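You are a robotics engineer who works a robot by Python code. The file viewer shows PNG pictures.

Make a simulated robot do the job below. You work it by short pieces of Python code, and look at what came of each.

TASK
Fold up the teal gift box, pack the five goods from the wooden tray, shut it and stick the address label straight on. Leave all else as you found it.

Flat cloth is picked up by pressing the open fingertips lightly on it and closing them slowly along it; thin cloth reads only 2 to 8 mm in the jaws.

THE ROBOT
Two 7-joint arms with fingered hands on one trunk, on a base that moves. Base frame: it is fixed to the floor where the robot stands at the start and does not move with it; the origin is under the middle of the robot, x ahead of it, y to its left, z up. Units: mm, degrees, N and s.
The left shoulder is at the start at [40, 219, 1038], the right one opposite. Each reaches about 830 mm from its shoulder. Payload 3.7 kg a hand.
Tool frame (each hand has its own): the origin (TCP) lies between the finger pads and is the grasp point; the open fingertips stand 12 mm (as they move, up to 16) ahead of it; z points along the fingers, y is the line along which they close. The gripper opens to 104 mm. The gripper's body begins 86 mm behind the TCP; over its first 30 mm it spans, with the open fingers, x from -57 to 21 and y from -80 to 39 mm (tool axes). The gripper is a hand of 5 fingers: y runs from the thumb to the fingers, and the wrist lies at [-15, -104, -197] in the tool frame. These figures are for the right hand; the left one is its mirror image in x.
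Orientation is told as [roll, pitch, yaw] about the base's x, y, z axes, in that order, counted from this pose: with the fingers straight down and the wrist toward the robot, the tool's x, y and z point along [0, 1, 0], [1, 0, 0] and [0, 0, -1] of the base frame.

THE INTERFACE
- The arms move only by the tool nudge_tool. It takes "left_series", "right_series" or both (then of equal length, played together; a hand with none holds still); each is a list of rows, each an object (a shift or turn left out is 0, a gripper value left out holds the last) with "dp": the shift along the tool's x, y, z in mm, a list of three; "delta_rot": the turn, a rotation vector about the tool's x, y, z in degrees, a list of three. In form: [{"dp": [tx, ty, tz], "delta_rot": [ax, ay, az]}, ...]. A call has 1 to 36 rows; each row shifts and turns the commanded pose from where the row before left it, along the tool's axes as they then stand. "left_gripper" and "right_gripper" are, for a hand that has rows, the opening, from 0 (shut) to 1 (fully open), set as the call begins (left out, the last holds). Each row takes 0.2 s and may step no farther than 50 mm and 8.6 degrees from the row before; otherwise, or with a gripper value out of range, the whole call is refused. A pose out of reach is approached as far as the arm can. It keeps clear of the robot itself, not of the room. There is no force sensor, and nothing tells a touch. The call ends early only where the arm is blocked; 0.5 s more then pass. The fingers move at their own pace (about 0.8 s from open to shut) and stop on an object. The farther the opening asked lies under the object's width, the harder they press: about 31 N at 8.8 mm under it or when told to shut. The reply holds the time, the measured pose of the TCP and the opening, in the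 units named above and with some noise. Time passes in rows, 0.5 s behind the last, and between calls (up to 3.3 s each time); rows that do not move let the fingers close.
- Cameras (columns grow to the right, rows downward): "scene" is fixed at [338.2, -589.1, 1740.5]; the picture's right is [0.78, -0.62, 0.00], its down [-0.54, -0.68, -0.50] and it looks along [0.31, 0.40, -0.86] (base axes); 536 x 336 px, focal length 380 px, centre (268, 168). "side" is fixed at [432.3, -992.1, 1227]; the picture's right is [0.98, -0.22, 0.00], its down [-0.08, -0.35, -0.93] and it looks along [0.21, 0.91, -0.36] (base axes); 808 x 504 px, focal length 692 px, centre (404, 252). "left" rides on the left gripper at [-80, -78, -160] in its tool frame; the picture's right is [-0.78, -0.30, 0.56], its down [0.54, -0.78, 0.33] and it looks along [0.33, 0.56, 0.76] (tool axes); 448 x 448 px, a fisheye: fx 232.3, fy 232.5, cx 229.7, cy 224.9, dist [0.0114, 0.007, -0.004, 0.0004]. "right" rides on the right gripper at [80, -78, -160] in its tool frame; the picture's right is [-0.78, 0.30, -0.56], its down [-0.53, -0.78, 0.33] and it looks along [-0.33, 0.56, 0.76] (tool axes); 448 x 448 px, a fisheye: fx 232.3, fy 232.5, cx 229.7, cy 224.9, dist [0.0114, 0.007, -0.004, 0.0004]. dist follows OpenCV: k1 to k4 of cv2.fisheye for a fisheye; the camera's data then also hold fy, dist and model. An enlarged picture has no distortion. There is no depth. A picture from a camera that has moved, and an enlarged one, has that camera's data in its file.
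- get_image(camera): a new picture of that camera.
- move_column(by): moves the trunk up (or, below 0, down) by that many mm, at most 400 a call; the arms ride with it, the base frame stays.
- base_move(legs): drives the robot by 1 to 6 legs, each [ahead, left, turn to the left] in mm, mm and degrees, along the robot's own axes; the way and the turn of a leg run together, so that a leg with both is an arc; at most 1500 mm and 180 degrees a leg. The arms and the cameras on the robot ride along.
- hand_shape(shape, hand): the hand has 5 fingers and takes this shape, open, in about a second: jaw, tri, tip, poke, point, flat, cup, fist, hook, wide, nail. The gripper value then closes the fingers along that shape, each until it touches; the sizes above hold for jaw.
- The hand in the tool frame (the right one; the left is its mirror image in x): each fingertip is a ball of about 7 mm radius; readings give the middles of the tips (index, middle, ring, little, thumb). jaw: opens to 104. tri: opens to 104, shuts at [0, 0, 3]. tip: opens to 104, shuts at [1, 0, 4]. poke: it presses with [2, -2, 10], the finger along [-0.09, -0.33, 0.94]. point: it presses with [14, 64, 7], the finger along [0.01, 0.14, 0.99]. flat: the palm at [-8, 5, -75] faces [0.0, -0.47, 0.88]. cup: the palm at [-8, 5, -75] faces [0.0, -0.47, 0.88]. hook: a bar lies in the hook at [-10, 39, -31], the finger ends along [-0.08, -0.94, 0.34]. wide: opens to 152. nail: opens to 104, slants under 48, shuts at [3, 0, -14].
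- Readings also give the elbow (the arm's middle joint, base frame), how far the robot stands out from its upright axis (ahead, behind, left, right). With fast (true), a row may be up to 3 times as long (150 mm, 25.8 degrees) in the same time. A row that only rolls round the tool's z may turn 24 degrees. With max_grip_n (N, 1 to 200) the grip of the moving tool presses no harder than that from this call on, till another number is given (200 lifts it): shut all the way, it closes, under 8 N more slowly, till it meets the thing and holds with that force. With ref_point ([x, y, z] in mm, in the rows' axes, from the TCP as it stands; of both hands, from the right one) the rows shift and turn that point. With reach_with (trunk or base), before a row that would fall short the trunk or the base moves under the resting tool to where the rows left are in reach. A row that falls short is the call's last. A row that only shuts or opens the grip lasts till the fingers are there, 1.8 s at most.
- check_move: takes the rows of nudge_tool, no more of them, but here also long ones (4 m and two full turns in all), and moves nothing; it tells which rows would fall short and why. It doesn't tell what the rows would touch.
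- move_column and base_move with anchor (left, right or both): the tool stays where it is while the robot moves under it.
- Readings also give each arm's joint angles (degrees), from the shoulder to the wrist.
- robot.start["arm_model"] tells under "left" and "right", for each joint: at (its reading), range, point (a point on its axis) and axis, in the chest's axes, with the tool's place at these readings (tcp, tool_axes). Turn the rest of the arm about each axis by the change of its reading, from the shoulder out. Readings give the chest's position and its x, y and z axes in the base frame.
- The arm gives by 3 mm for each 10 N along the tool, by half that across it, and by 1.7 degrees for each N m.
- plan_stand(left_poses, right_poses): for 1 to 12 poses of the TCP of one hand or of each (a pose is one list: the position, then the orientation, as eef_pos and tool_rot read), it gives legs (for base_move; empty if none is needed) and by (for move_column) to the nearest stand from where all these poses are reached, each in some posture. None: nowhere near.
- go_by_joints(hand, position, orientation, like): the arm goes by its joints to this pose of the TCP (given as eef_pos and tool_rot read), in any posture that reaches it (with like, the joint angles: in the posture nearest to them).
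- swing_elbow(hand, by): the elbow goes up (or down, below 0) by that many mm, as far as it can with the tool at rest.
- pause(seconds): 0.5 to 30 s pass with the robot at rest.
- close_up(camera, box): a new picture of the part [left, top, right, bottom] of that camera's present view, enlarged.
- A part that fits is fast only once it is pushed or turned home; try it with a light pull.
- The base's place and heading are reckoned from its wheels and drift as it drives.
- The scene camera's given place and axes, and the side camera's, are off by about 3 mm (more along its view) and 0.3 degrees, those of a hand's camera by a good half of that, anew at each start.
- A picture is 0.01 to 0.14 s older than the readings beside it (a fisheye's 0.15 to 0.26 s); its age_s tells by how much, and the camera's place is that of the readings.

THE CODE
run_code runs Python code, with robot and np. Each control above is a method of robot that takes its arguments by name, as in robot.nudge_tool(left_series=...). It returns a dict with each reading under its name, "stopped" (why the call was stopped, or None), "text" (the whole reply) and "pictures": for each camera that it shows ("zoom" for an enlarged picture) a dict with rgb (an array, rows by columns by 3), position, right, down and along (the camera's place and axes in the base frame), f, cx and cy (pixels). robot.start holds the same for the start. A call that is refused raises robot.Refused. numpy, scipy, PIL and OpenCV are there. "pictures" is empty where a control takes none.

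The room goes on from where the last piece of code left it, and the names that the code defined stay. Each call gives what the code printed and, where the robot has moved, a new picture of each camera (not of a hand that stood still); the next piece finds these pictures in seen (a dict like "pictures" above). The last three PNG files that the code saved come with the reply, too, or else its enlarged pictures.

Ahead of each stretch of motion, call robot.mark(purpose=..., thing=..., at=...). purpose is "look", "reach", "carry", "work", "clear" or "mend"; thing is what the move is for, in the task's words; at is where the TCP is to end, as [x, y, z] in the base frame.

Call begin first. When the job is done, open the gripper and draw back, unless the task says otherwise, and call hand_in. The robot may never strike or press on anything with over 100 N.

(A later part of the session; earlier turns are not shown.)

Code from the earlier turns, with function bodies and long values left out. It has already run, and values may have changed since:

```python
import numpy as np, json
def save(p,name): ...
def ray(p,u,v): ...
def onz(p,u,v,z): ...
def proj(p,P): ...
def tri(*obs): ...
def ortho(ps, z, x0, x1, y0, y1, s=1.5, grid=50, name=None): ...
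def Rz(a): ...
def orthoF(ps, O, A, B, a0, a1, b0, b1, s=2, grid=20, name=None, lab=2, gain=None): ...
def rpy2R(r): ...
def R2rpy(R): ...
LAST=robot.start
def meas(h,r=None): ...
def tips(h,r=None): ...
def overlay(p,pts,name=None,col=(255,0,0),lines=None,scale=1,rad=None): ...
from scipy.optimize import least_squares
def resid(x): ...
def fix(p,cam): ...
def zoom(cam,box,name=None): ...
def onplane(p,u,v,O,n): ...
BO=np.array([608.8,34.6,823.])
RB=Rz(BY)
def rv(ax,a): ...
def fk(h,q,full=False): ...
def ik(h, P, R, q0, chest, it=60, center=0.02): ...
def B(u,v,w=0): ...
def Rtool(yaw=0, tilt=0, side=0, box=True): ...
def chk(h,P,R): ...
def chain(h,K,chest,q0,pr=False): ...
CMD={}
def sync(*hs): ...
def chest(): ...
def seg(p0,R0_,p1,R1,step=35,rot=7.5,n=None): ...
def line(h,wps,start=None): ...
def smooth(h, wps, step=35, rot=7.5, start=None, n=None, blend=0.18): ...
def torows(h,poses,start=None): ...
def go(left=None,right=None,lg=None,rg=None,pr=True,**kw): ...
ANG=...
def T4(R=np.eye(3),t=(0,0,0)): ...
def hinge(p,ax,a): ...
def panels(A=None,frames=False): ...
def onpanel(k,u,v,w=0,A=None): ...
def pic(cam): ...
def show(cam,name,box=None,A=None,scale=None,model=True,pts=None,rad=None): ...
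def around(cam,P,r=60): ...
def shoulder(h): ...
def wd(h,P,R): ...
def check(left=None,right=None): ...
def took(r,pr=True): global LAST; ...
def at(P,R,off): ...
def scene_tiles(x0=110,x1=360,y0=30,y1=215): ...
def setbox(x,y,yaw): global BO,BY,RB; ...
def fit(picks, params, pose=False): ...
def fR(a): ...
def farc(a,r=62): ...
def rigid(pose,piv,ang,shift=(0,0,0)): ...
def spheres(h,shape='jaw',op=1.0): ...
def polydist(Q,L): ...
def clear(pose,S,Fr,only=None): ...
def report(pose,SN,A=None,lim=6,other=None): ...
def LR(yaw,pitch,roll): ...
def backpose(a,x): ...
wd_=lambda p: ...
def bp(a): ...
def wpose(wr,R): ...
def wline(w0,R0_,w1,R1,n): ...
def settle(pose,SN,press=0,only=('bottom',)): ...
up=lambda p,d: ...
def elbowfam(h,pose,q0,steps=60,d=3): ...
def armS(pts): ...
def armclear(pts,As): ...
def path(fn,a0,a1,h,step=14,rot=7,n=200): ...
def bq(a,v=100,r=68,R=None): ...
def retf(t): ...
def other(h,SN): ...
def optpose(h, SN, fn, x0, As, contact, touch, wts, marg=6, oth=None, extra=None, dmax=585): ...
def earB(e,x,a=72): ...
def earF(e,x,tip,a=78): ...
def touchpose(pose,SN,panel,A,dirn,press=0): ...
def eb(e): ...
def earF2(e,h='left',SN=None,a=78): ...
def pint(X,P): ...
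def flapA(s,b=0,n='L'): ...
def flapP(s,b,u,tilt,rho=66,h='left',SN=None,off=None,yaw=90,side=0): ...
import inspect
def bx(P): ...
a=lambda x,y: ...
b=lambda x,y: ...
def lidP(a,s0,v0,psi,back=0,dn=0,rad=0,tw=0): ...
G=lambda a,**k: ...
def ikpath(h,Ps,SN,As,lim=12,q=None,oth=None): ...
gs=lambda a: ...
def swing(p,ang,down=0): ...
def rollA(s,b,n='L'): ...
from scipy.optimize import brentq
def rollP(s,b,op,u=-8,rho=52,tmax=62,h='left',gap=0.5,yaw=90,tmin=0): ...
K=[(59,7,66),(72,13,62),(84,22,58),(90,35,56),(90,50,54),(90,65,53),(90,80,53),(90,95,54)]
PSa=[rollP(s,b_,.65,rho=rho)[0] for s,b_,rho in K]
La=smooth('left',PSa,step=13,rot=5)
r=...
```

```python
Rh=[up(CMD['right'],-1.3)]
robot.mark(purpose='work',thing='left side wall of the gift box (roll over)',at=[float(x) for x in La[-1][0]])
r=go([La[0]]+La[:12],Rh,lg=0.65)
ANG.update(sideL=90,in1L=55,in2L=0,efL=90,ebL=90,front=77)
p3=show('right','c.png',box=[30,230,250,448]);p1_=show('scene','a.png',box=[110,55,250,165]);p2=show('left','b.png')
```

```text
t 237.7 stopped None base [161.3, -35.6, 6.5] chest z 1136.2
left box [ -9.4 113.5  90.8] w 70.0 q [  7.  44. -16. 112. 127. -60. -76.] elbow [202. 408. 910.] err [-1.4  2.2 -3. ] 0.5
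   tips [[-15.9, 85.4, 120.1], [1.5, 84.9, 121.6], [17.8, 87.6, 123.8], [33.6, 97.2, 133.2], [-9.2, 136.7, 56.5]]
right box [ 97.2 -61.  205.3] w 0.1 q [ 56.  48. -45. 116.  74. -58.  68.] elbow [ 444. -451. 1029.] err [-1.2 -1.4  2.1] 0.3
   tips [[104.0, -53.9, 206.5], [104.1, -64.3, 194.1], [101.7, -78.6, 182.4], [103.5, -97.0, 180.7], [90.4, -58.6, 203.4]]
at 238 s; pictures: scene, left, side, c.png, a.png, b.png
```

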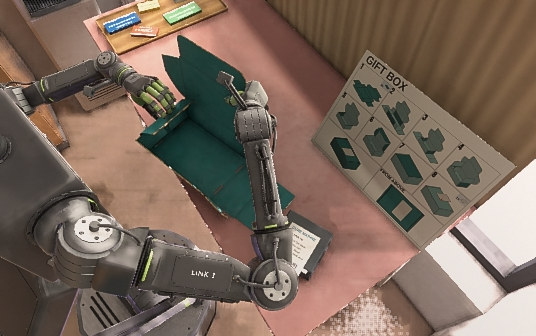

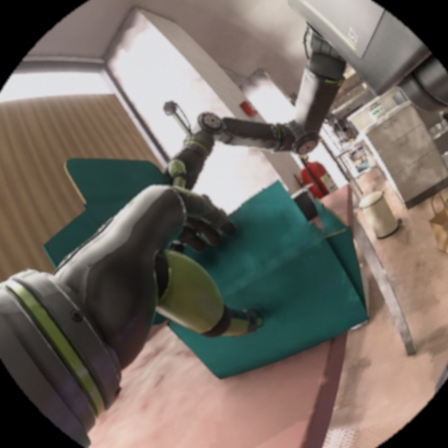

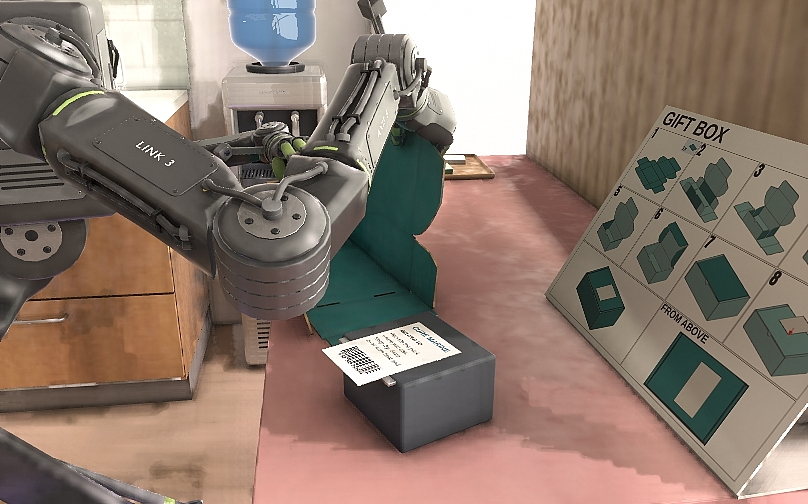

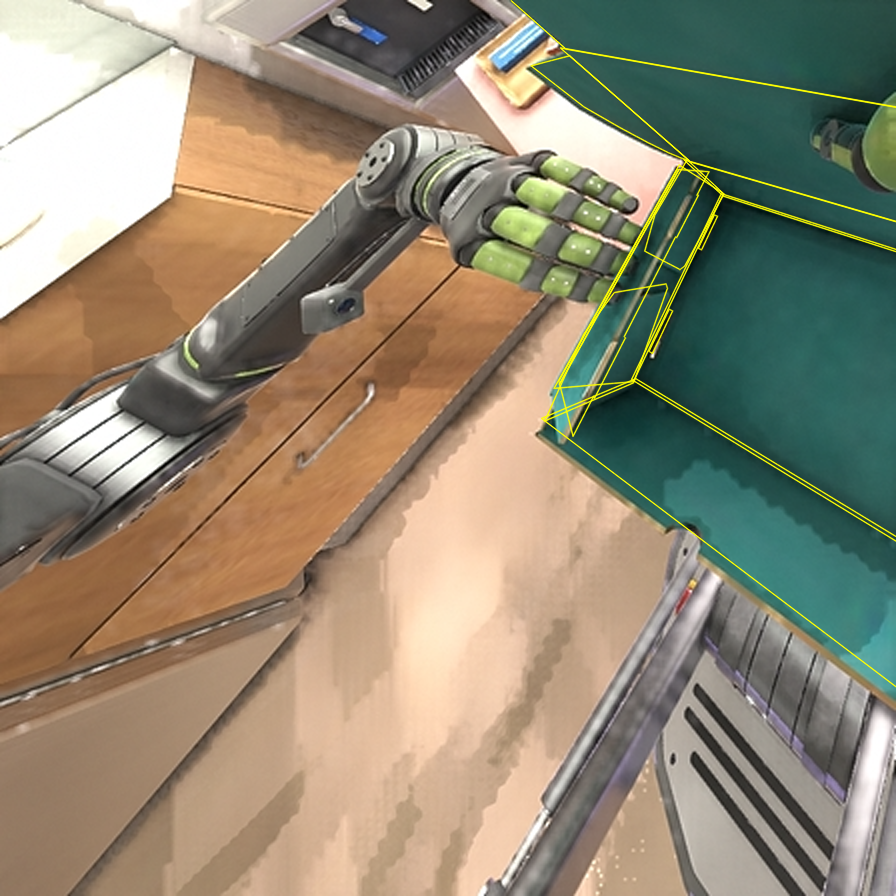

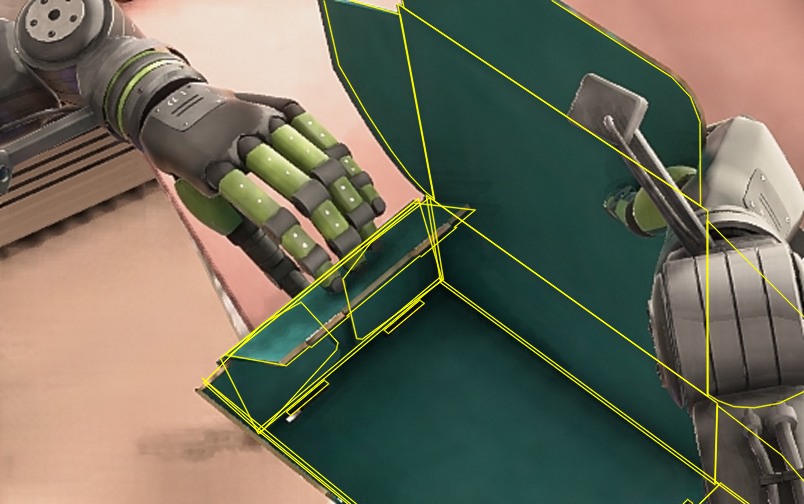

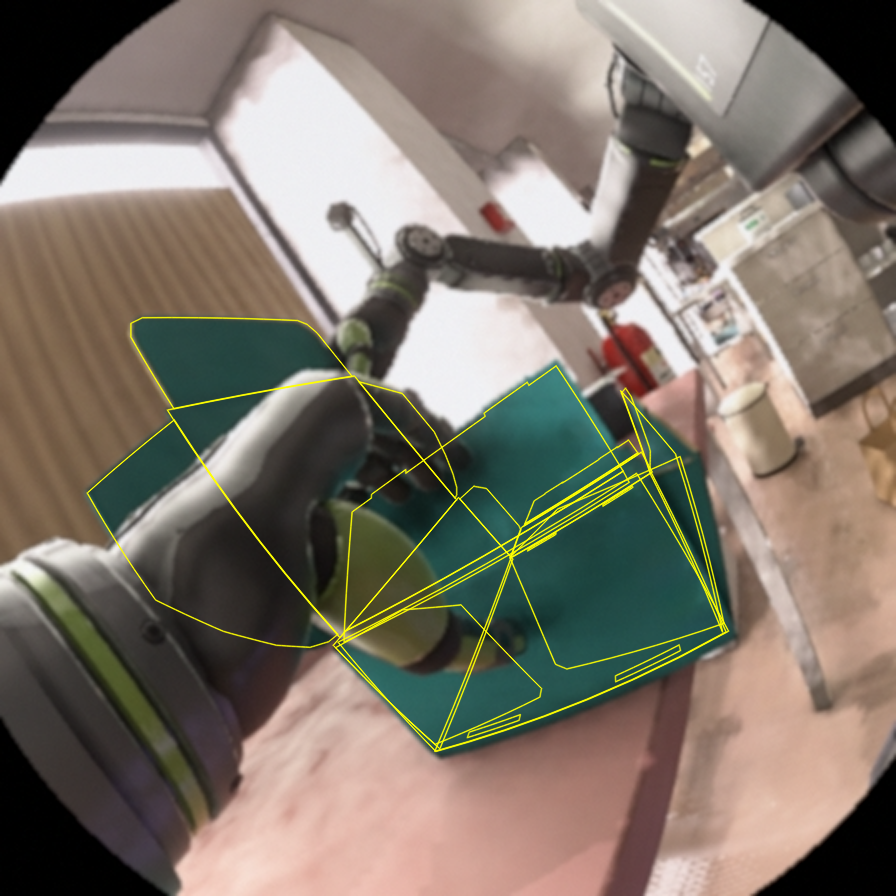

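```python
p105=rollP(90,105,.65,rho=55)[0]
Lb=smooth('left',La[12:]+[p105],step=11,rot=5)
r=go(Lb)
ANG.update(sideL=90,in1L=90,in2L=15,efL=90,ebL=90,front=80)
p3=show('right','c.png',box=[90,250,220,380],model=False);p1_=show('scene','a.png',box=[120,90,220,155]);p2=show('left','b.png',box=[200,170,400,370],model=False)
```

```text
t 239.1 stopped None base [161.3, -35.5, 6.5] chest z 1135.5
left box [ -8.5 103.5  61.7] w 71.3 q [ 19.  49. -28. 117. 107. -56. -57.] elbow [237. 434. 941.] err [-0.5  2.8  4.6] 1.7
   tips [[-15.2, 64.0, 82.0], [3.0, 63.6, 83.2], [18.9, 68.1, 84.0], [34.6, 74.0, 96.2], [-8.4, 136.9, 37.2]]
right box [ 97.  -60.6 205.3] w 0.1 q [ 56.  48. -45. 116.  74. -58.  68.] elbow [ 444. -451. 1029.] err [-1.4 -1.1  2.1] 0.3
   tips [[103.8, -53.5, 206.5], [103.9, -63.9, 194.1], [103.2, -78.3, 182.6], [103.3, -96.7, 180.7], [90.2, -58.2, 203.4]]
at 239 s; pictures: scene, left, side, c.png, a.png, b.png
```

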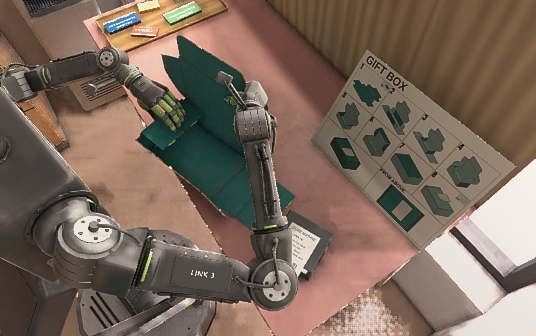

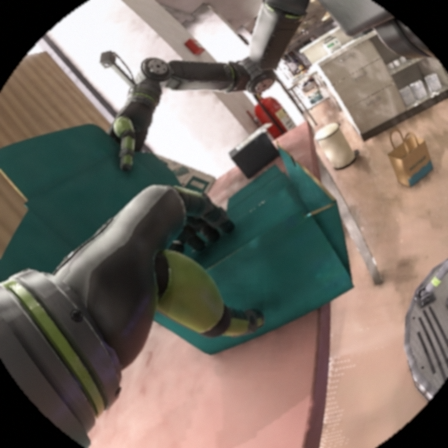

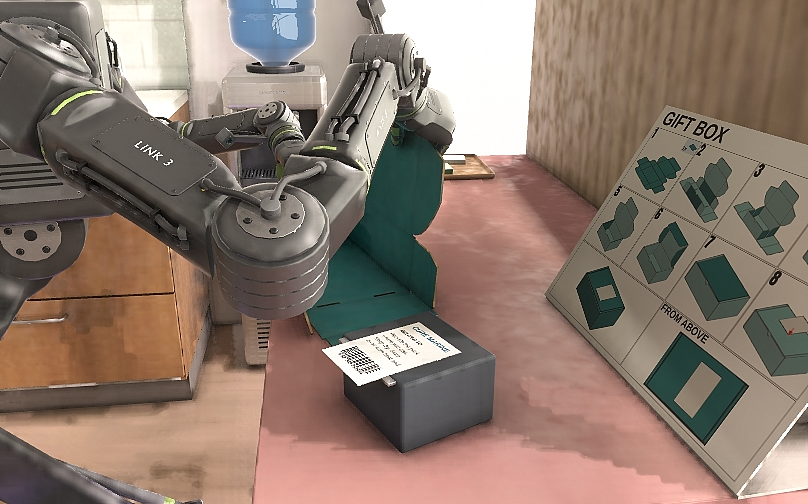

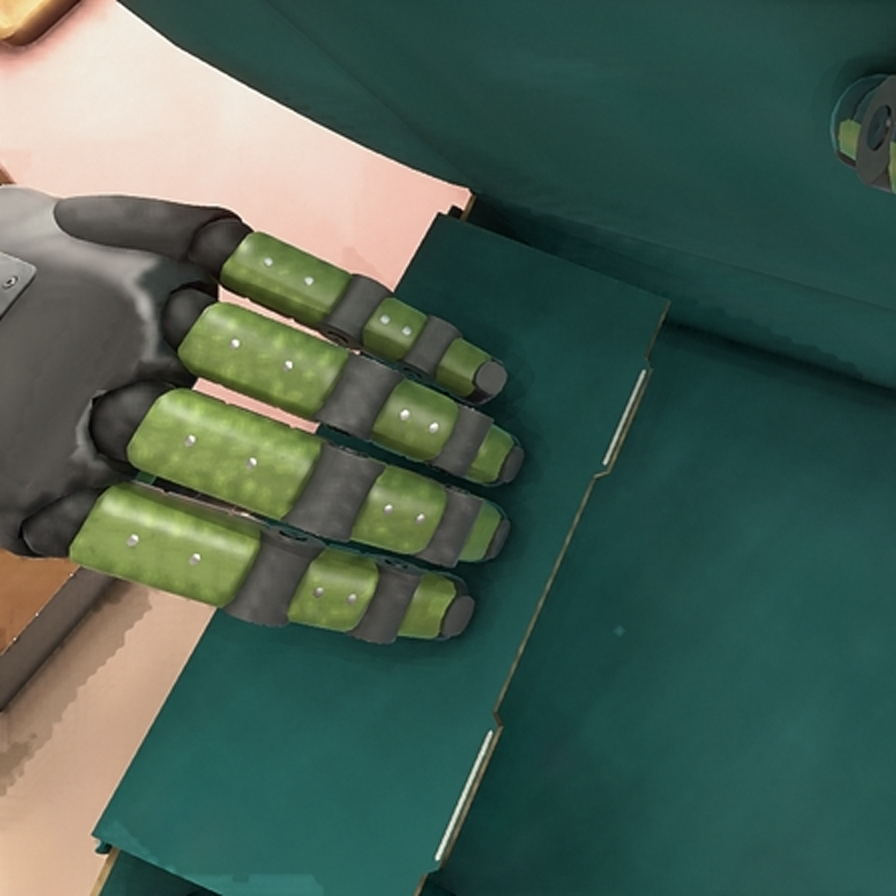

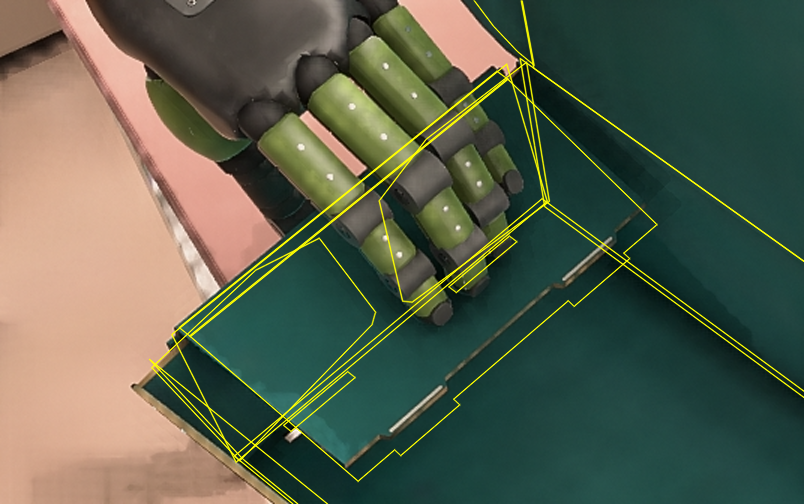

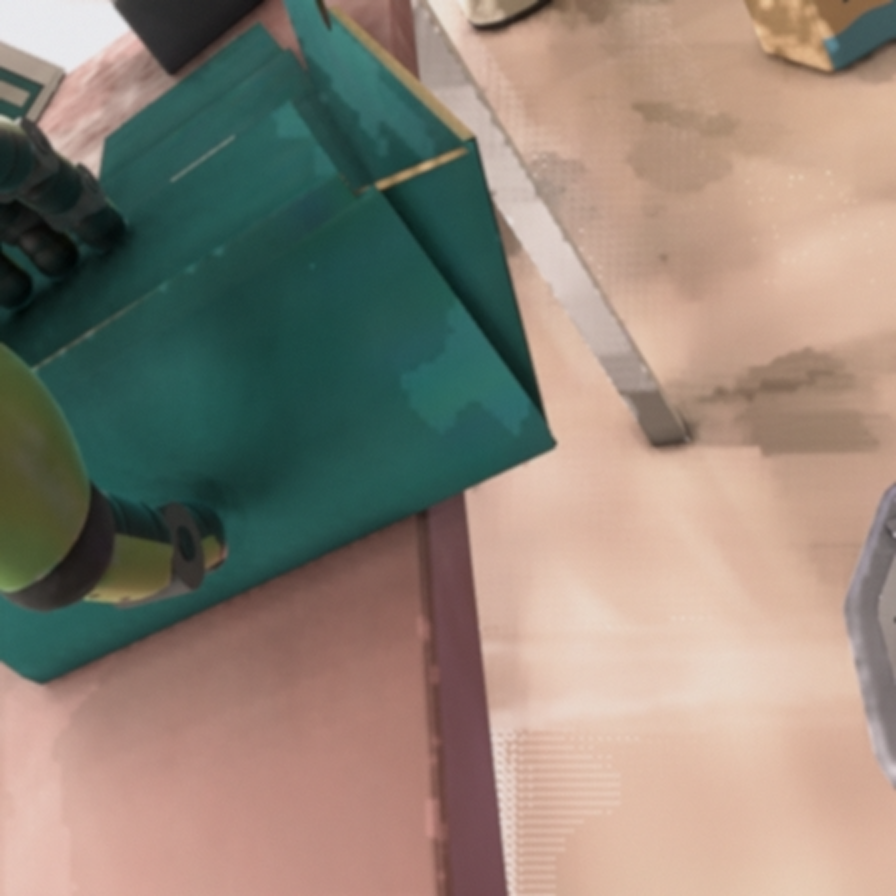

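```python
pa=show('scene','a.png',box=[120,90,220,155],model=False)
pb=show('right','b.png',box=[80,250,230,400],model=False)
pc=show('left','c.png',box=[250,150,370,300],model=False)
```

```text
at 239 s; pictures: a.png, b.png, c.png
```

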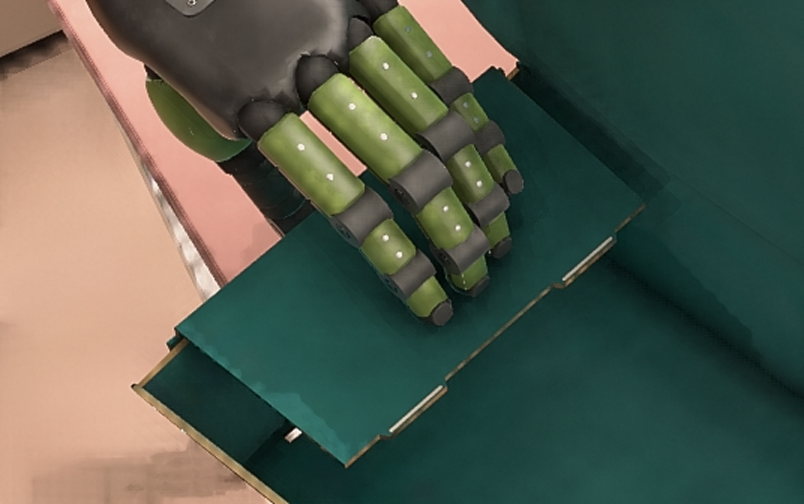

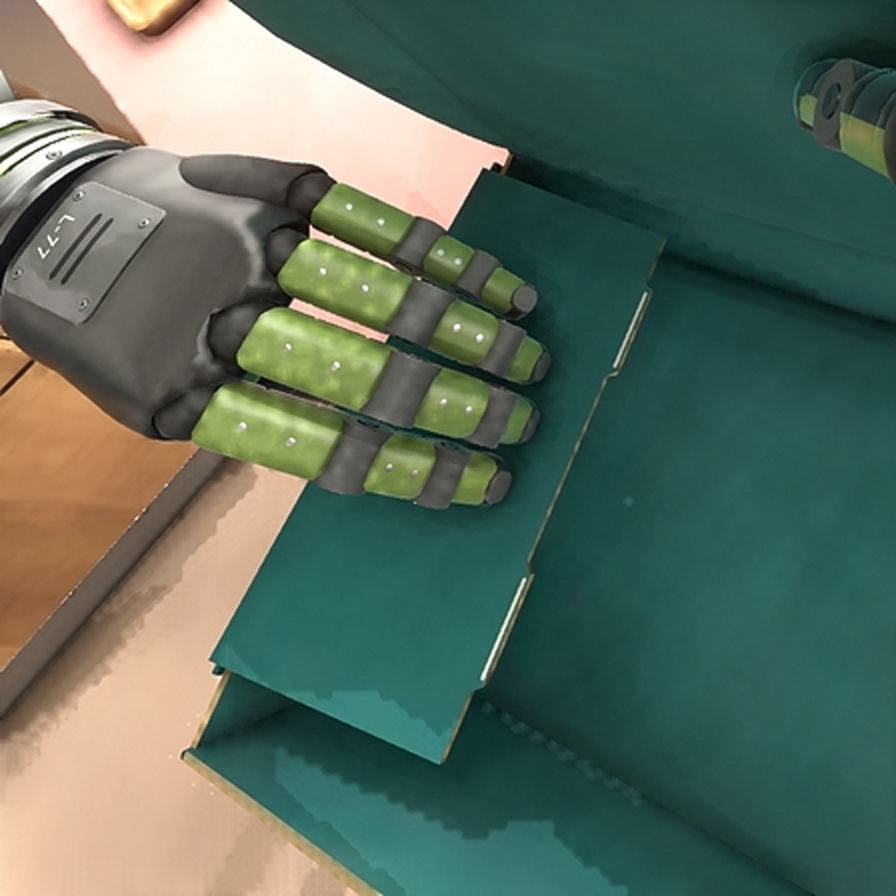

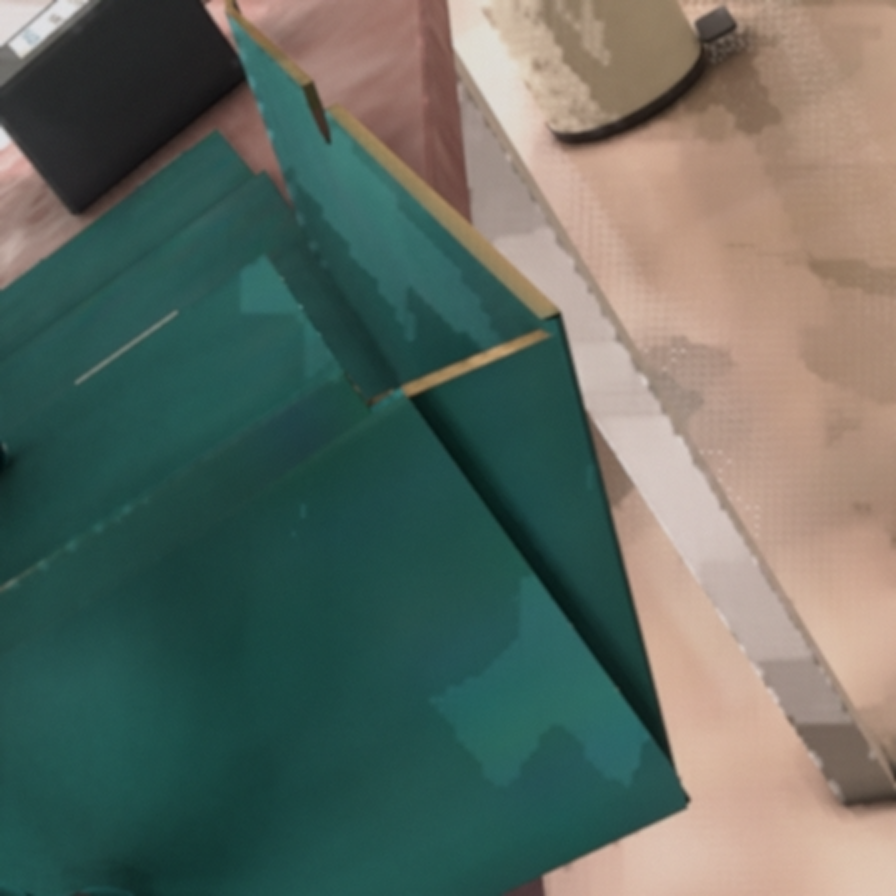

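```python
picks=[(pa,a(346,465),'inL',(-73,292,-2)),(pa,a(643,207),'inL',(73,292,-2)),(pa,a(176,329),'inL',(-76,212.5,-3)),(pa,a(494,68),'inL',(76,212.5,-3)),
(pb,b(443,763),'inL',(-73,292,-2)),(pb,b(665,240),'inL',(73,292,-2)),(pb,b(210,660),'inL',(-76,212.5,-3)),(pb,b(484,169),'inL',(76,212.5,-3)),
(pa,a(168,343),'sideL',(-80,206.5,-3)),(pc,b(402,394),'sideL',(-80,206.5,-3)),(pc,b(368,404),'inL',(-76,212.5,-3)),(pc,b(266,254),'inL',(-73,292,-3)),
(pa,a(133,386),'front',(-160,122.3,-1.5)),(pb,b(183,751),'front',(-160,122.3,-1.5)),(pc,b(553,316),'front',(-160,122.3,-1.5)),(pc,b(333,107),'front',(-160,-122.3,-1.5)),
(pc,b(219,130),'inR',(-73,-292,0)),(pc,b(264,173),'sideR',(-80,-206.5,0)),(pa,a(518,66),'ebL',(158,122.3,-1.5)),(pb,b(509,155),'ebL',(158,122.3,-1.5))]
ANG.update(in1L=60,in2L=35)
fit(picks,['sideL','in1L','in2L','front','back'],pose=False)
for p_,uv in[((pa,a(176,329)),(pb,b(210,660))),((pa,a(346,465)),(pb,b(443,763))),((pa,a(643,207)),(pb,b(665,240))),((pa,a(494,68)),(pb,b(484,169)))]:pass
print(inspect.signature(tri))
print(report(meas('left'),spheres('left','jaw',.67),None,6))
overlay(pa,None,'a.png',lines=list(panels().values()),scale=1.5);overlay(pb,None,'b.png',lines=list(panels().values()),scale=2);overlay(pc,None,'c.png',lines=list(panels().values()),scale=2)
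```

```text
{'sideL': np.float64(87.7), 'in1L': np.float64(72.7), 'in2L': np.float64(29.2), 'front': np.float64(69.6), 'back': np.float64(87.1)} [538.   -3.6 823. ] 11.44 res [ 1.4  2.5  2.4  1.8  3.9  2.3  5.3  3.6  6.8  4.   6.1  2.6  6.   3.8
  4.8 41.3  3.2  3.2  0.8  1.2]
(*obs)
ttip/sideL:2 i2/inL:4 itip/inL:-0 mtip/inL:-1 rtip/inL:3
at 239 s; pictures: a.png, b.png, c.png
```

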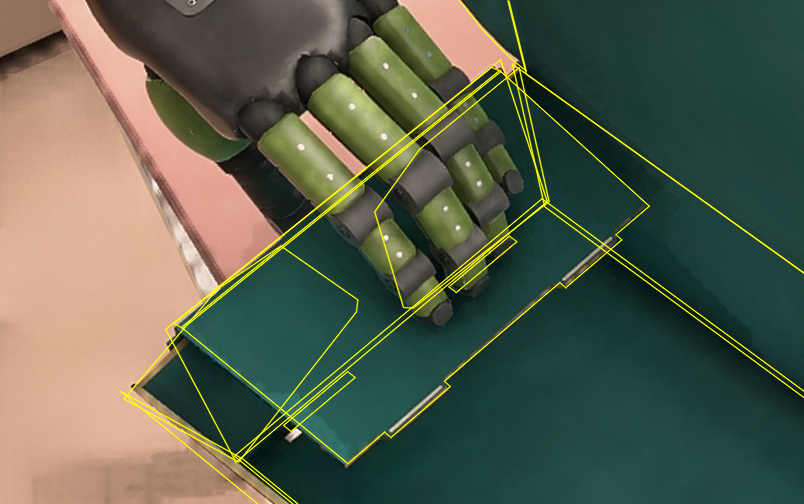

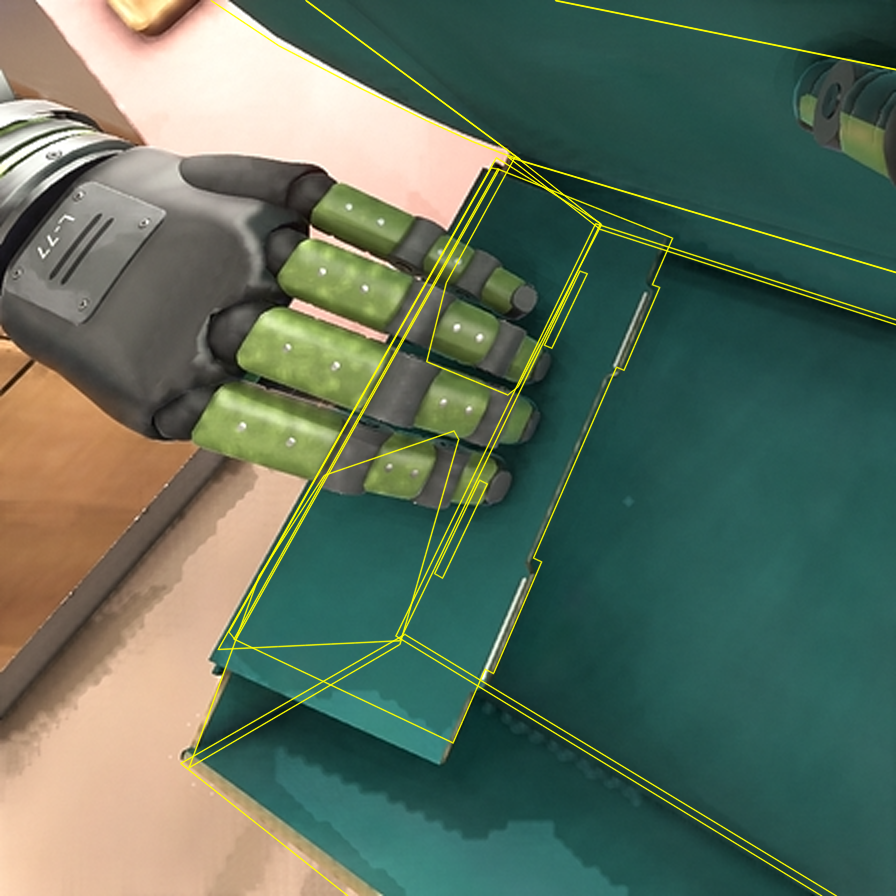

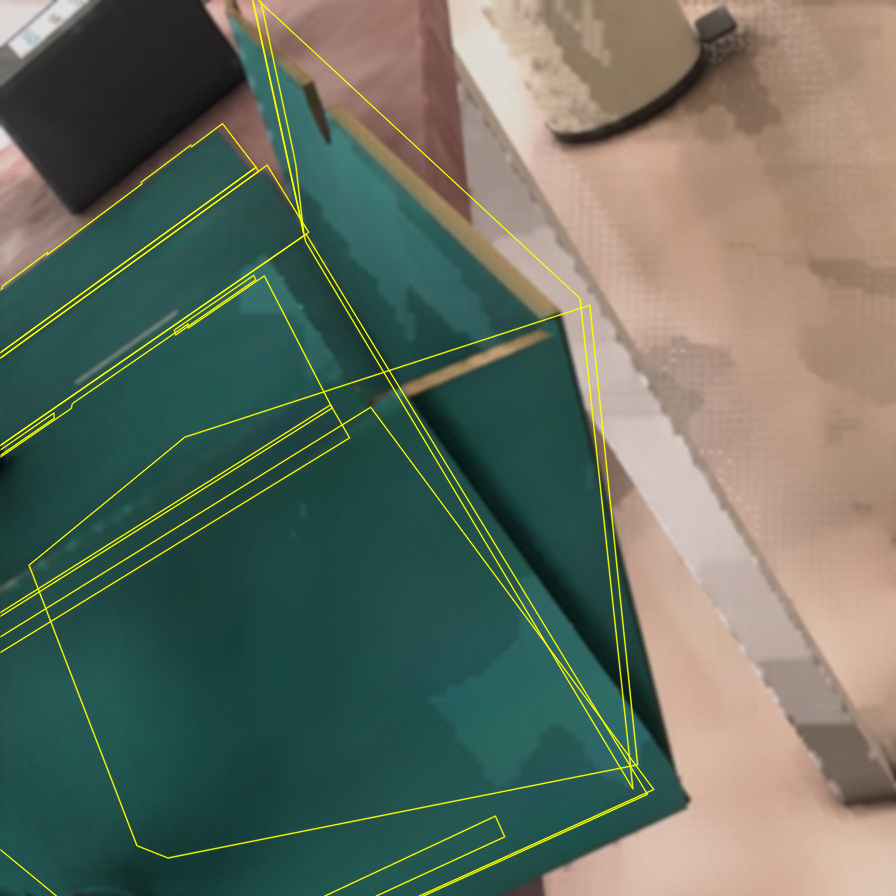

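```python
ANG.update(front=74.5,back=85,sideL=88,in1L=25,in2L=75)
p,R=meas('left');print('tips in tool',((tips('left')-p)@R).round(1).tolist(),LAST['left_width'])
def TP(T,yaw,tilt,roll,op,h='left'):
    R=Rtool(yaw,tilt)@rv([0,1,0],roll);return at(B(*T),R,[0,-8-52*op,4])
def tipsM(p,op,h='left'):
    S,N=spheres(h,'jaw',op);return ((p[0]+np.array([S[N==k+'tip'][0,:3] for k in 'imrlt'])@p[1].T-BO)@RB).round(0).astype(int).tolist()
op=.42;SN42=spheres('left','jaw',op)
Arest={'sideL':88,'in1L':33,'in2L':46,'efL':93}
for roll in(-30,30):
    p=TP((-73,136,48),-128,29,roll,op);print(roll,tipsM(p,op),wd_(p),report(p,SN42,Arest,10))
```

```text
tips in tool [[-6.6, 44.3, 3.8], [11.6, 45.2, 3.1], [27.5, 41.8, 0.2], [43.3, 43.2, -13.2], [-0.1, -41.3, 2.9]] 71.3
-30 [[-108, 100, 79], [-99, 88, 72], [-88, 75, 68], [-70, 65, 73], [-72, 136, 49]] 457.9357488234355 i2/front:0 itip/front:-2 m1/front:10 m2/front:-6 mtip/front:-8 r2/front:5 rtip/front:1 adapt/lid:8 adapt/dustL:-25 wrist/dustL:-39 t1/efL:9 t2/efL:7 ttip/efL:5 t0/sideL:6 t1/sideL:1 t2/sideL:1 ttip/sideL:-1 t0/stripL:4 t1/stripL:1 l0/inL:-8 l1/inL:-5 l2/inL:8 m1/inL:6 palm/inL:9 r0/inL:2 r1/inL:-8 r2/inL:8 t0/inL:4 t1/inL:3
30 [[-110, 98, 74], [-95, 92, 81], [-83, 88, 92], [-72, 93, 110], [-73, 137, 49]] 308.383216096659 i2/front:2 itip/front:0 m2/front:3 mtip/front:-2 ttip/efL:6 t2/sideL:7 ttip/sideL:0 ltip/inL:8 r2/inL:3 rtip/inL:-1
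at 239 s; pictures: none, as the robot has not moved
```

```python
def KP(T,iu,iw,roll,op=.42):
    def e(x):
        p=TP(T,x[0],x[1],roll,op);I=RB.T@(p[0]+p[1]@[-6.3,7+55*op,4]-BO);return [I[0]-iu,I[2]-iw]
    x=least_squares(e,[-110,35]).x;p=TP(T,*x,roll,op);return p,x
KK={'mid':((-45,145,52),-66,112,12),'over':((-73,141,53),-106,102,30),'k1':((-74,136.5,50),-112,78,33),'k15':((-70,136.5,50),-100,78.5,30),'k2':((-66,136.5,50),-89,79.5,27),'k3':((-64,136.5,50),-88,83,5),'k4':((-58,136.5,48),-76,90,-8),'k5':((-42,136,44),-50,80,0)}
PK={}
for k,(T,iu,iw,roll) in KK.items():
    p,x=KP(T,iu,iw,roll);PK[k]=p
    A={**Arest,'front':{'k15':82,'k2':90,'k3':90,'k4':88,'k5':88}.get(k,74.5),'sideL':{'mid':80,'over':84}.get(k,88)}
    print(k,x.round(),tipsM(p,.42),round(wd_(p)),report(p,SN42,A,6))
```

```text
mid [-162.   73.] [[-64, 145, 108], [-56, 130, 109], [-45, 118, 112], [-25, 112, 117], [-44, 146, 52]] 541 t2/sideL:6 ttip/sideL:1 wrist/table:-9
over [-151.   58.] [[-105, 130, 101], [-92, 120, 106], [-78, 114, 113], [-60, 117, 123], [-72, 142, 54]] 437 ttip/sideL:1
k1 [-130.   31.] [[-111, 100, 78], [-97, 94, 85], [-85, 91, 96], [-74, 97, 114], [-74, 137, 51]] 312 i2/front:5 itip/front:2 mtip/front:1 ttip/sideL:1 rtip/inL:2
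k15 [-118.   31.] [[-99, 94, 78], [-84, 90, 85], [-71, 89, 96], [-61, 96, 113], [-70, 137, 51]] 291 i2/front:3 itip/front:0 m2/front:5 mtip/front:-0 ttip/efL:6 ttip/sideL:1 m2/inL:4 mtip/inL:3 r2/inL:0 rtip/inL:-7
k2 [-110.   32.] [[-88, 90, 79], [-73, 89, 85], [-59, 89, 95], [-49, 97, 112], [-66, 137, 51]] 279 i2/front:4 itip/front:0 m2/front:5 mtip/front:-0 ttip/efL:6 ttip/sideL:1 m2/inL:-8 mtip/inL:-1 r2/inL:0 rtip/inL:-7
k3 [-111.   34.] [[-87, 93, 83], [-71, 88, 84], [-56, 84, 89], [-40, 87, 102], [-64, 137, 51]] 345 i2/front:3 itip/front:-0 m2/front:5 mtip/front:-0 ttip/efL:6 ttip/sideL:0 i2/inL:3 l2/inL:4 ltip/inL:-1 m1/inL:5 m2/inL:-8 mtip/inL:1 r2/inL:-7 rtip/inL:-3
k4 [-106.   44.] [[-75, 98, 89], [-60, 92, 87], [-44, 87, 89], [-25, 91, 98], [-58, 137, 49]] 396 itip/front:3 ttip/sideL:1 i2/inL:-5 itip/inL:-7 l2/inL:1 ltip/inL:-4 m2/inL:-6 mtip/inL:-4 r2/inL:-6 rtip/inL:-5
k5 [-92.  37.] [[-50, 90, 80], [-33, 89, 79], [-16, 90, 83], [-1, 98, 95], [-42, 137, 45]] 338 ttip/sideL:0 i1/inL:-2 i2/inL:-9 itip/inL:4 l2/inL:-0 ltip/inL:-5 m1/inL:2 m2/inL:-7 mtip/inL:5 r1/inL:5 r2/inL:-8 rtip/inL:1
at 239 s; pictures: none, as the robot has not moved
```

```python
op=.45;SN45=spheres('left','jaw',op)
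KK={'mid':((-38,143,56),-58,99,20),'over':((-72,141,57),-108,98,42),'k1':((-74,136.5,47),-113,78,45),'k15':((-70,136.5,47),-101,78,45),'k2':((-66,136.5,47),-88.5,78.5,42),'k25':((-65,136.5,47),-88.5,80,22),'k3':((-64,136.5,47),-88,83,4),'k4':((-58,136.5,46),-76,90,-8),'k5':((-42,136,43),-50,80,0)}
PK={}
for k,(T,iu,iw,roll) in KK.items():
    p,x=KP(T,iu,iw,roll,op);PK[k]=p
    A={**Arest,'front':{'k15':82,'k2':90,'k25':90,'k3':90,'k4':88,'k5':88}.get(k,74.5),'sideL':{'mid':82,'over':84}.get(k,88)}
    print(k,x.round(),tipsM(p,op),round(wd_(p)),report(p,SN45,A,6))
U1,x=KP((-9,137,43),-17,96,2,.65);print(x,tipsM(U1,.65))
La=smooth('left',[U1],step=8,rot=5)
Lb=smooth('left',[PK['mid'],PK['over'],PK['k1']],step=14,rot=6,start=U1)
print(len(La),len(Lb))
check(La+Lb+smooth('left',[PK[k] for k in('k15','k2','k25','k3','k4','k5')],step=14,rot=8,start=PK['k1']))
q=ikpath('left',[U1]+list(PK.values()),SN45,{},-50)
```

```text
mid [-108.   45.] [[-57, 102, 98], [-41, 101, 102], [-26, 102, 110], [-13, 112, 123], [-38, 144, 57]] 342 ttip/sideL:1 i2/inL:-0 itip/inL:-6 m2/inL:4 mtip/inL:-3 rtip/inL:4
over [-132.   44.] [[-107, 110, 97], [-92, 107, 105], [-79, 107, 116], [-68, 117, 131], [-72, 142, 58]] 337 ttip/sideL:1
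k1 [-130.   33.] [[-112, 98, 78], [-99, 95, 87], [-87, 95, 100], [-80, 104, 118], [-74, 138, 48]] 304 itip/front:3 mtip/front:2 ttip/sideL:1 rtip/inL:6
k15 [-119.   33.] [[-100, 92, 78], [-86, 91, 87], [-75, 93, 100], [-70, 104, 118], [-71, 137, 48]] 278 i2/front:5 itip/front:1 mtip/front:1 ttip/efL:6 ttip/sideL:1 mtip/inL:4 r2/inL:6 rtip/inL:-1
k2 [-109.   34.] [[-88, 88, 78], [-74, 89, 87], [-63, 92, 100], [-58, 103, 117], [-67, 137, 48]] 259 i2/front:4 itip/front:0 m2/front:6 mtip/front:0 ttip/efL:6 ttip/sideL:1 m2/inL:-5 mtip/inL:-3 r2/inL:4 rtip/inL:-2
k25 [-110.   34.] [[-88, 89, 80], [-72, 87, 85], [-57, 87, 93], [-46, 94, 110], [-65, 137, 48]] 294 i2/front:3 itip/front:-0 m2/front:4 mtip/front:-0 ttip/efL:6 ttip/sideL:1 m2/inL:-8 mtip/inL:-0 r2/inL:-2 rtip/inL:-9
k3 [-110.   35.] [[-87, 91, 83], [-71, 86, 83], [-55, 82, 88], [-39, 86, 101], [-64, 137, 48]] 348 i2/front:3 itip/front:-0 m2/front:5 mtip/front:-0 ttip/efL:6 ttip/sideL:1 i2/inL:3 l2/inL:3 ltip/inL:-2 m1/inL:5 m2/inL:-7 mtip/inL:2 r2/inL:-8 rtip/inL:-2
k4 [-105.   43.] [[-75, 96, 89], [-60, 89, 87], [-43, 85, 89], [-25, 89, 98], [-58, 137, 47]] 393 itip/front:3 ttip/sideL:1 i2/inL:-5 itip/inL:-7 l2/inL:0 ltip/inL:-4 m2/inL:-7 mtip/inL:-3 r2/inL:-7 rtip/inL:-4
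k5 [-92.  36.] [[-50, 86, 80], [-33, 86, 79], [-16, 87, 83], [-1, 95, 95], [-42, 137, 44]] 335 ttip/sideL:0 i1/inL:-3 i2/inL:-10 itip/inL:5 l2/inL:-1 ltip/inL:-6 m1/inL:1 m2/inL:-8 mtip/inL:6 r1/inL:4 r2/inL:-7 rtip/inL:2
[-91.4839009   38.96679383] [[-17, 73, 95], [0, 73, 95], [17, 74, 99], [32, 86, 112], [-9, 138, 44]]
3 8
check 23 rows: ok
0 [-10. 107.  72.] 359 [ 10  41 -15 116 108 -64 -61] 0 [215 398 899]  ('dustL', 146)
1 [-45. 125.  81.] 342 [ -2  36  -2 120 114 -71 -80] 0 [165 375 878]  ('stripL', 186)
2 [-88. 128.  81.] 337 [  -9   32    2  121  120  -81 -100] 0 [136 355 867]  ('sideL', 186)
3 [-92. 119.  67.] 304 [ -13   34    2  128  111  -75 -104] 0 [117 360 874]  ('sideL', 182)
4 [-85. 116.  67.] 278 [ -20   31    5  133  104  -66 -100] 0 [ 85 344 873]  ('sideL', 185)
5 [-77. 114.  67.] 259 [-23  30   4 138  96 -59 -93] 0 [ 69 337 875]  ('front', 183)
6 [-74. 114.  67.] 294 [ -5  40  -5 130 103 -67 -75] 0 [152 391 891]  ('sideL', 176)
7 [-72. 115.  68.] 348 [ 12  43 -18 118 113 -77 -68] 0 [221 406 908]  ('dustL', 142)
8 [-63. 117.  70.] 393 [ 15  39 -20 107 122 -82 -67] 0 [237 393 899]  ('table', 88)
9 [-43. 113.  65.] 335 [  6  44 -14 121 107 -64 -59] 0 [195 409 907]  ('dustL', 164)
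at 239 s; pictures: scene, side
```

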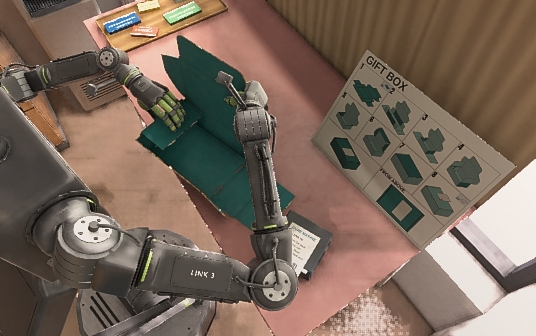

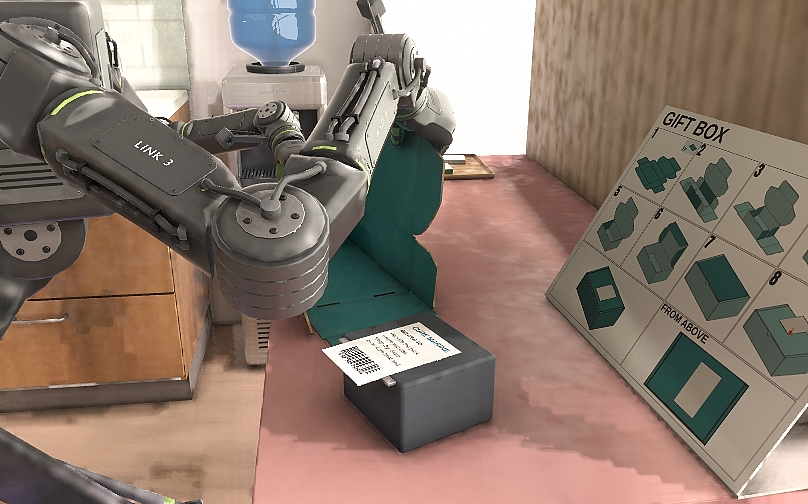

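```python
cz=lambda p,dv=-1.0,dw=2.5:(p[0]+RB@[0,dv,dw],p[1])
robot.mark(purpose='mend',thing='front wall of the gift box (its ear props the inner wall)',at=[float(x) for x in PK['k2'][0]])
r=go(La,[up(CMD['right'],-0.6)],max_grip_n=15)
Lb=smooth('left',[cz(PK['mid']),cz(PK['over'])],step=13,rot=6)
r=go(Lb,lg=0.45)
ANG.update(sideL=83,in1L=33,in2L=46)
pa=show('scene','a.png',box=[110,80,230,165]);pb=show('right','b.png',box=[50,250,230,430]);pc=show('left','c.png',model=False)
```

```text
t 240.7 stopped None base [161.3, -35.5, 6.5] chest z 1135.9
left box [-10.7 108.3  68.2] w 68.2 q [ 13.  49. -24. 116. 116. -55. -67.] elbow [214. 430. 933.] err [-0.7  1.2 -4.2] 0.3
   tips [[-18.3, 74.1, 91.6], [-0.6, 74.5, 90.8], [15.8, 75.5, 95.2], [31.3, 82.7, 106.9], [-9.7, 138.5, 39.9]]
right box [ 97.9 -62.8 204.9] w 0.1 q [ 56.  48. -45. 116.  74. -58.  68.] elbow [ 444. -451. 1029.] err [-0.5 -3.2  2.3] 0.1
   tips [[105.2, -55.4, 206.5], [104.7, -66.0, 193.6], [102.9, -80.3, 183.9], [102.2, -99.6, 180.4], [90.6, -60.9, 203.5]]
t 242.7 stopped None base [161.3, -35.6, 6.5] chest z 1135.9
left box [-88.2 130.1  83.2] w 38.0 q [  -9.   46.   -6.  121.  130.  -69. -109.] elbow [137. 412. 914.] err [-0.4  3.4 -0.3] 0.4
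   tips [[-105.0, 115.3, 96.8], [-90.1, 111.6, 103.6], [-74.9, 115.0, 111.3], [-65.3, 121.6, 126.2], [-76.2, 141.6, 65.2]]
right box [ 96.  -61.1 203.3] w 0.1 q [ 56.  48. -45. 116.  74. -58.  68.] elbow [ 444. -450. 1026.] err [-2.4 -1.6  0.7] 0.3
   tips [[103.3, -53.8, 204.9], [102.8, -64.4, 192.0], [100.9, -78.7, 182.3], [100.3, -98.0, 178.8], [88.7, -59.3, 201.9]]
at 243 s; pictures: scene, left, side, a.png, b.png, c.png
```

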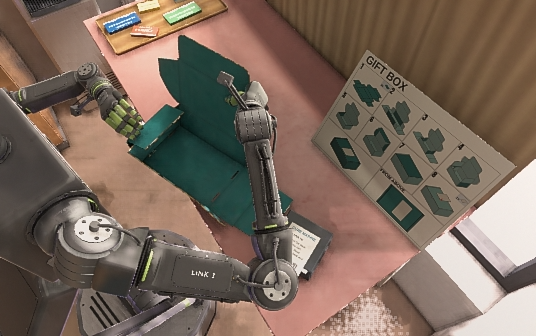

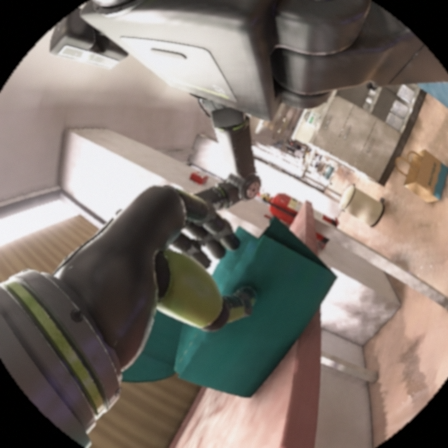

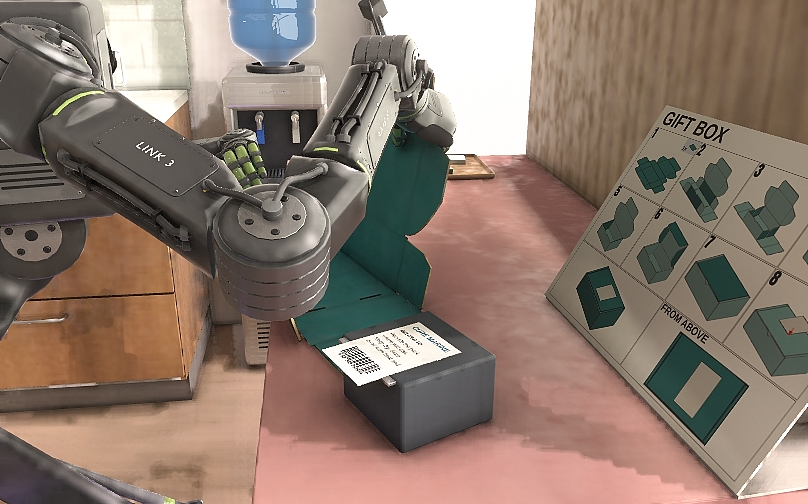

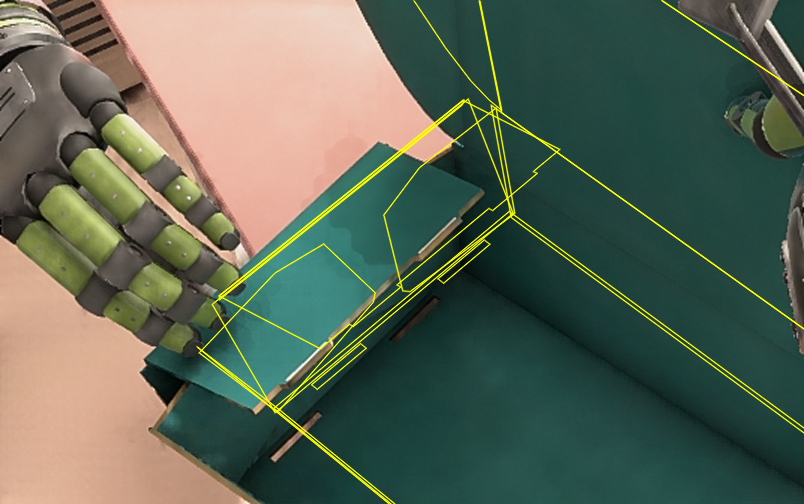

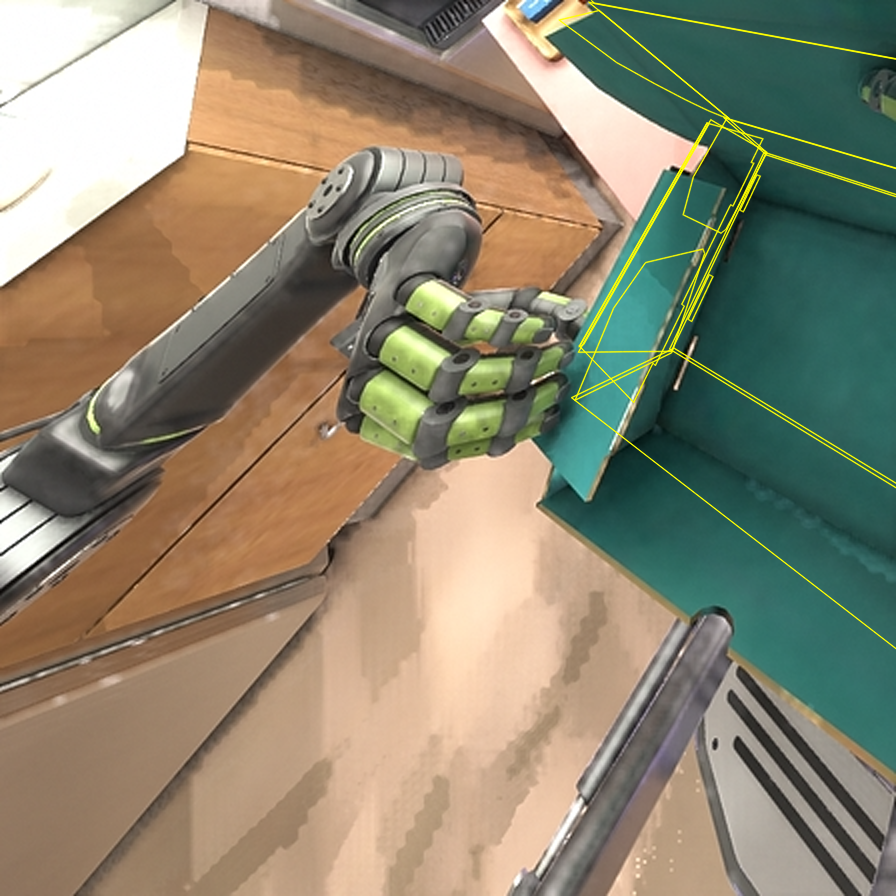

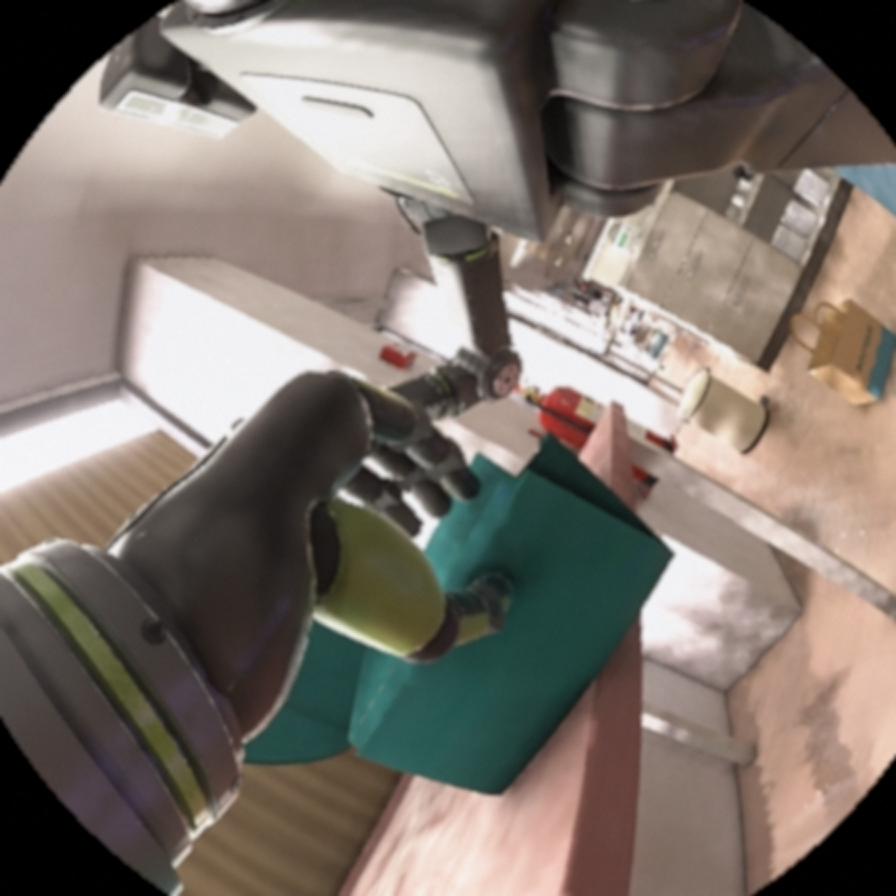

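```python
p,R=meas('left');print('tips in tool',((tips('left')-p)@R).round(1).tolist(),LAST['left_width'])
pa=show('scene','a.png',box=[115,85,225,175],model=False)
pb=show('side','b.png',box=[280,200,460,350],model=False)
pc=show('scene','c.png',box=[170,145,310,240],model=False)
```

```text
tips in tool [[-5.7, 25.4, 2.8], [11.0, 24.9, 4.5], [27.3, 21.2, -0.3], [41.7, 23.5, -12.2], [-0.1, -24.4, 1.6]] 38.0
at 243 s; pictures: a.png, b.png, c.png
```

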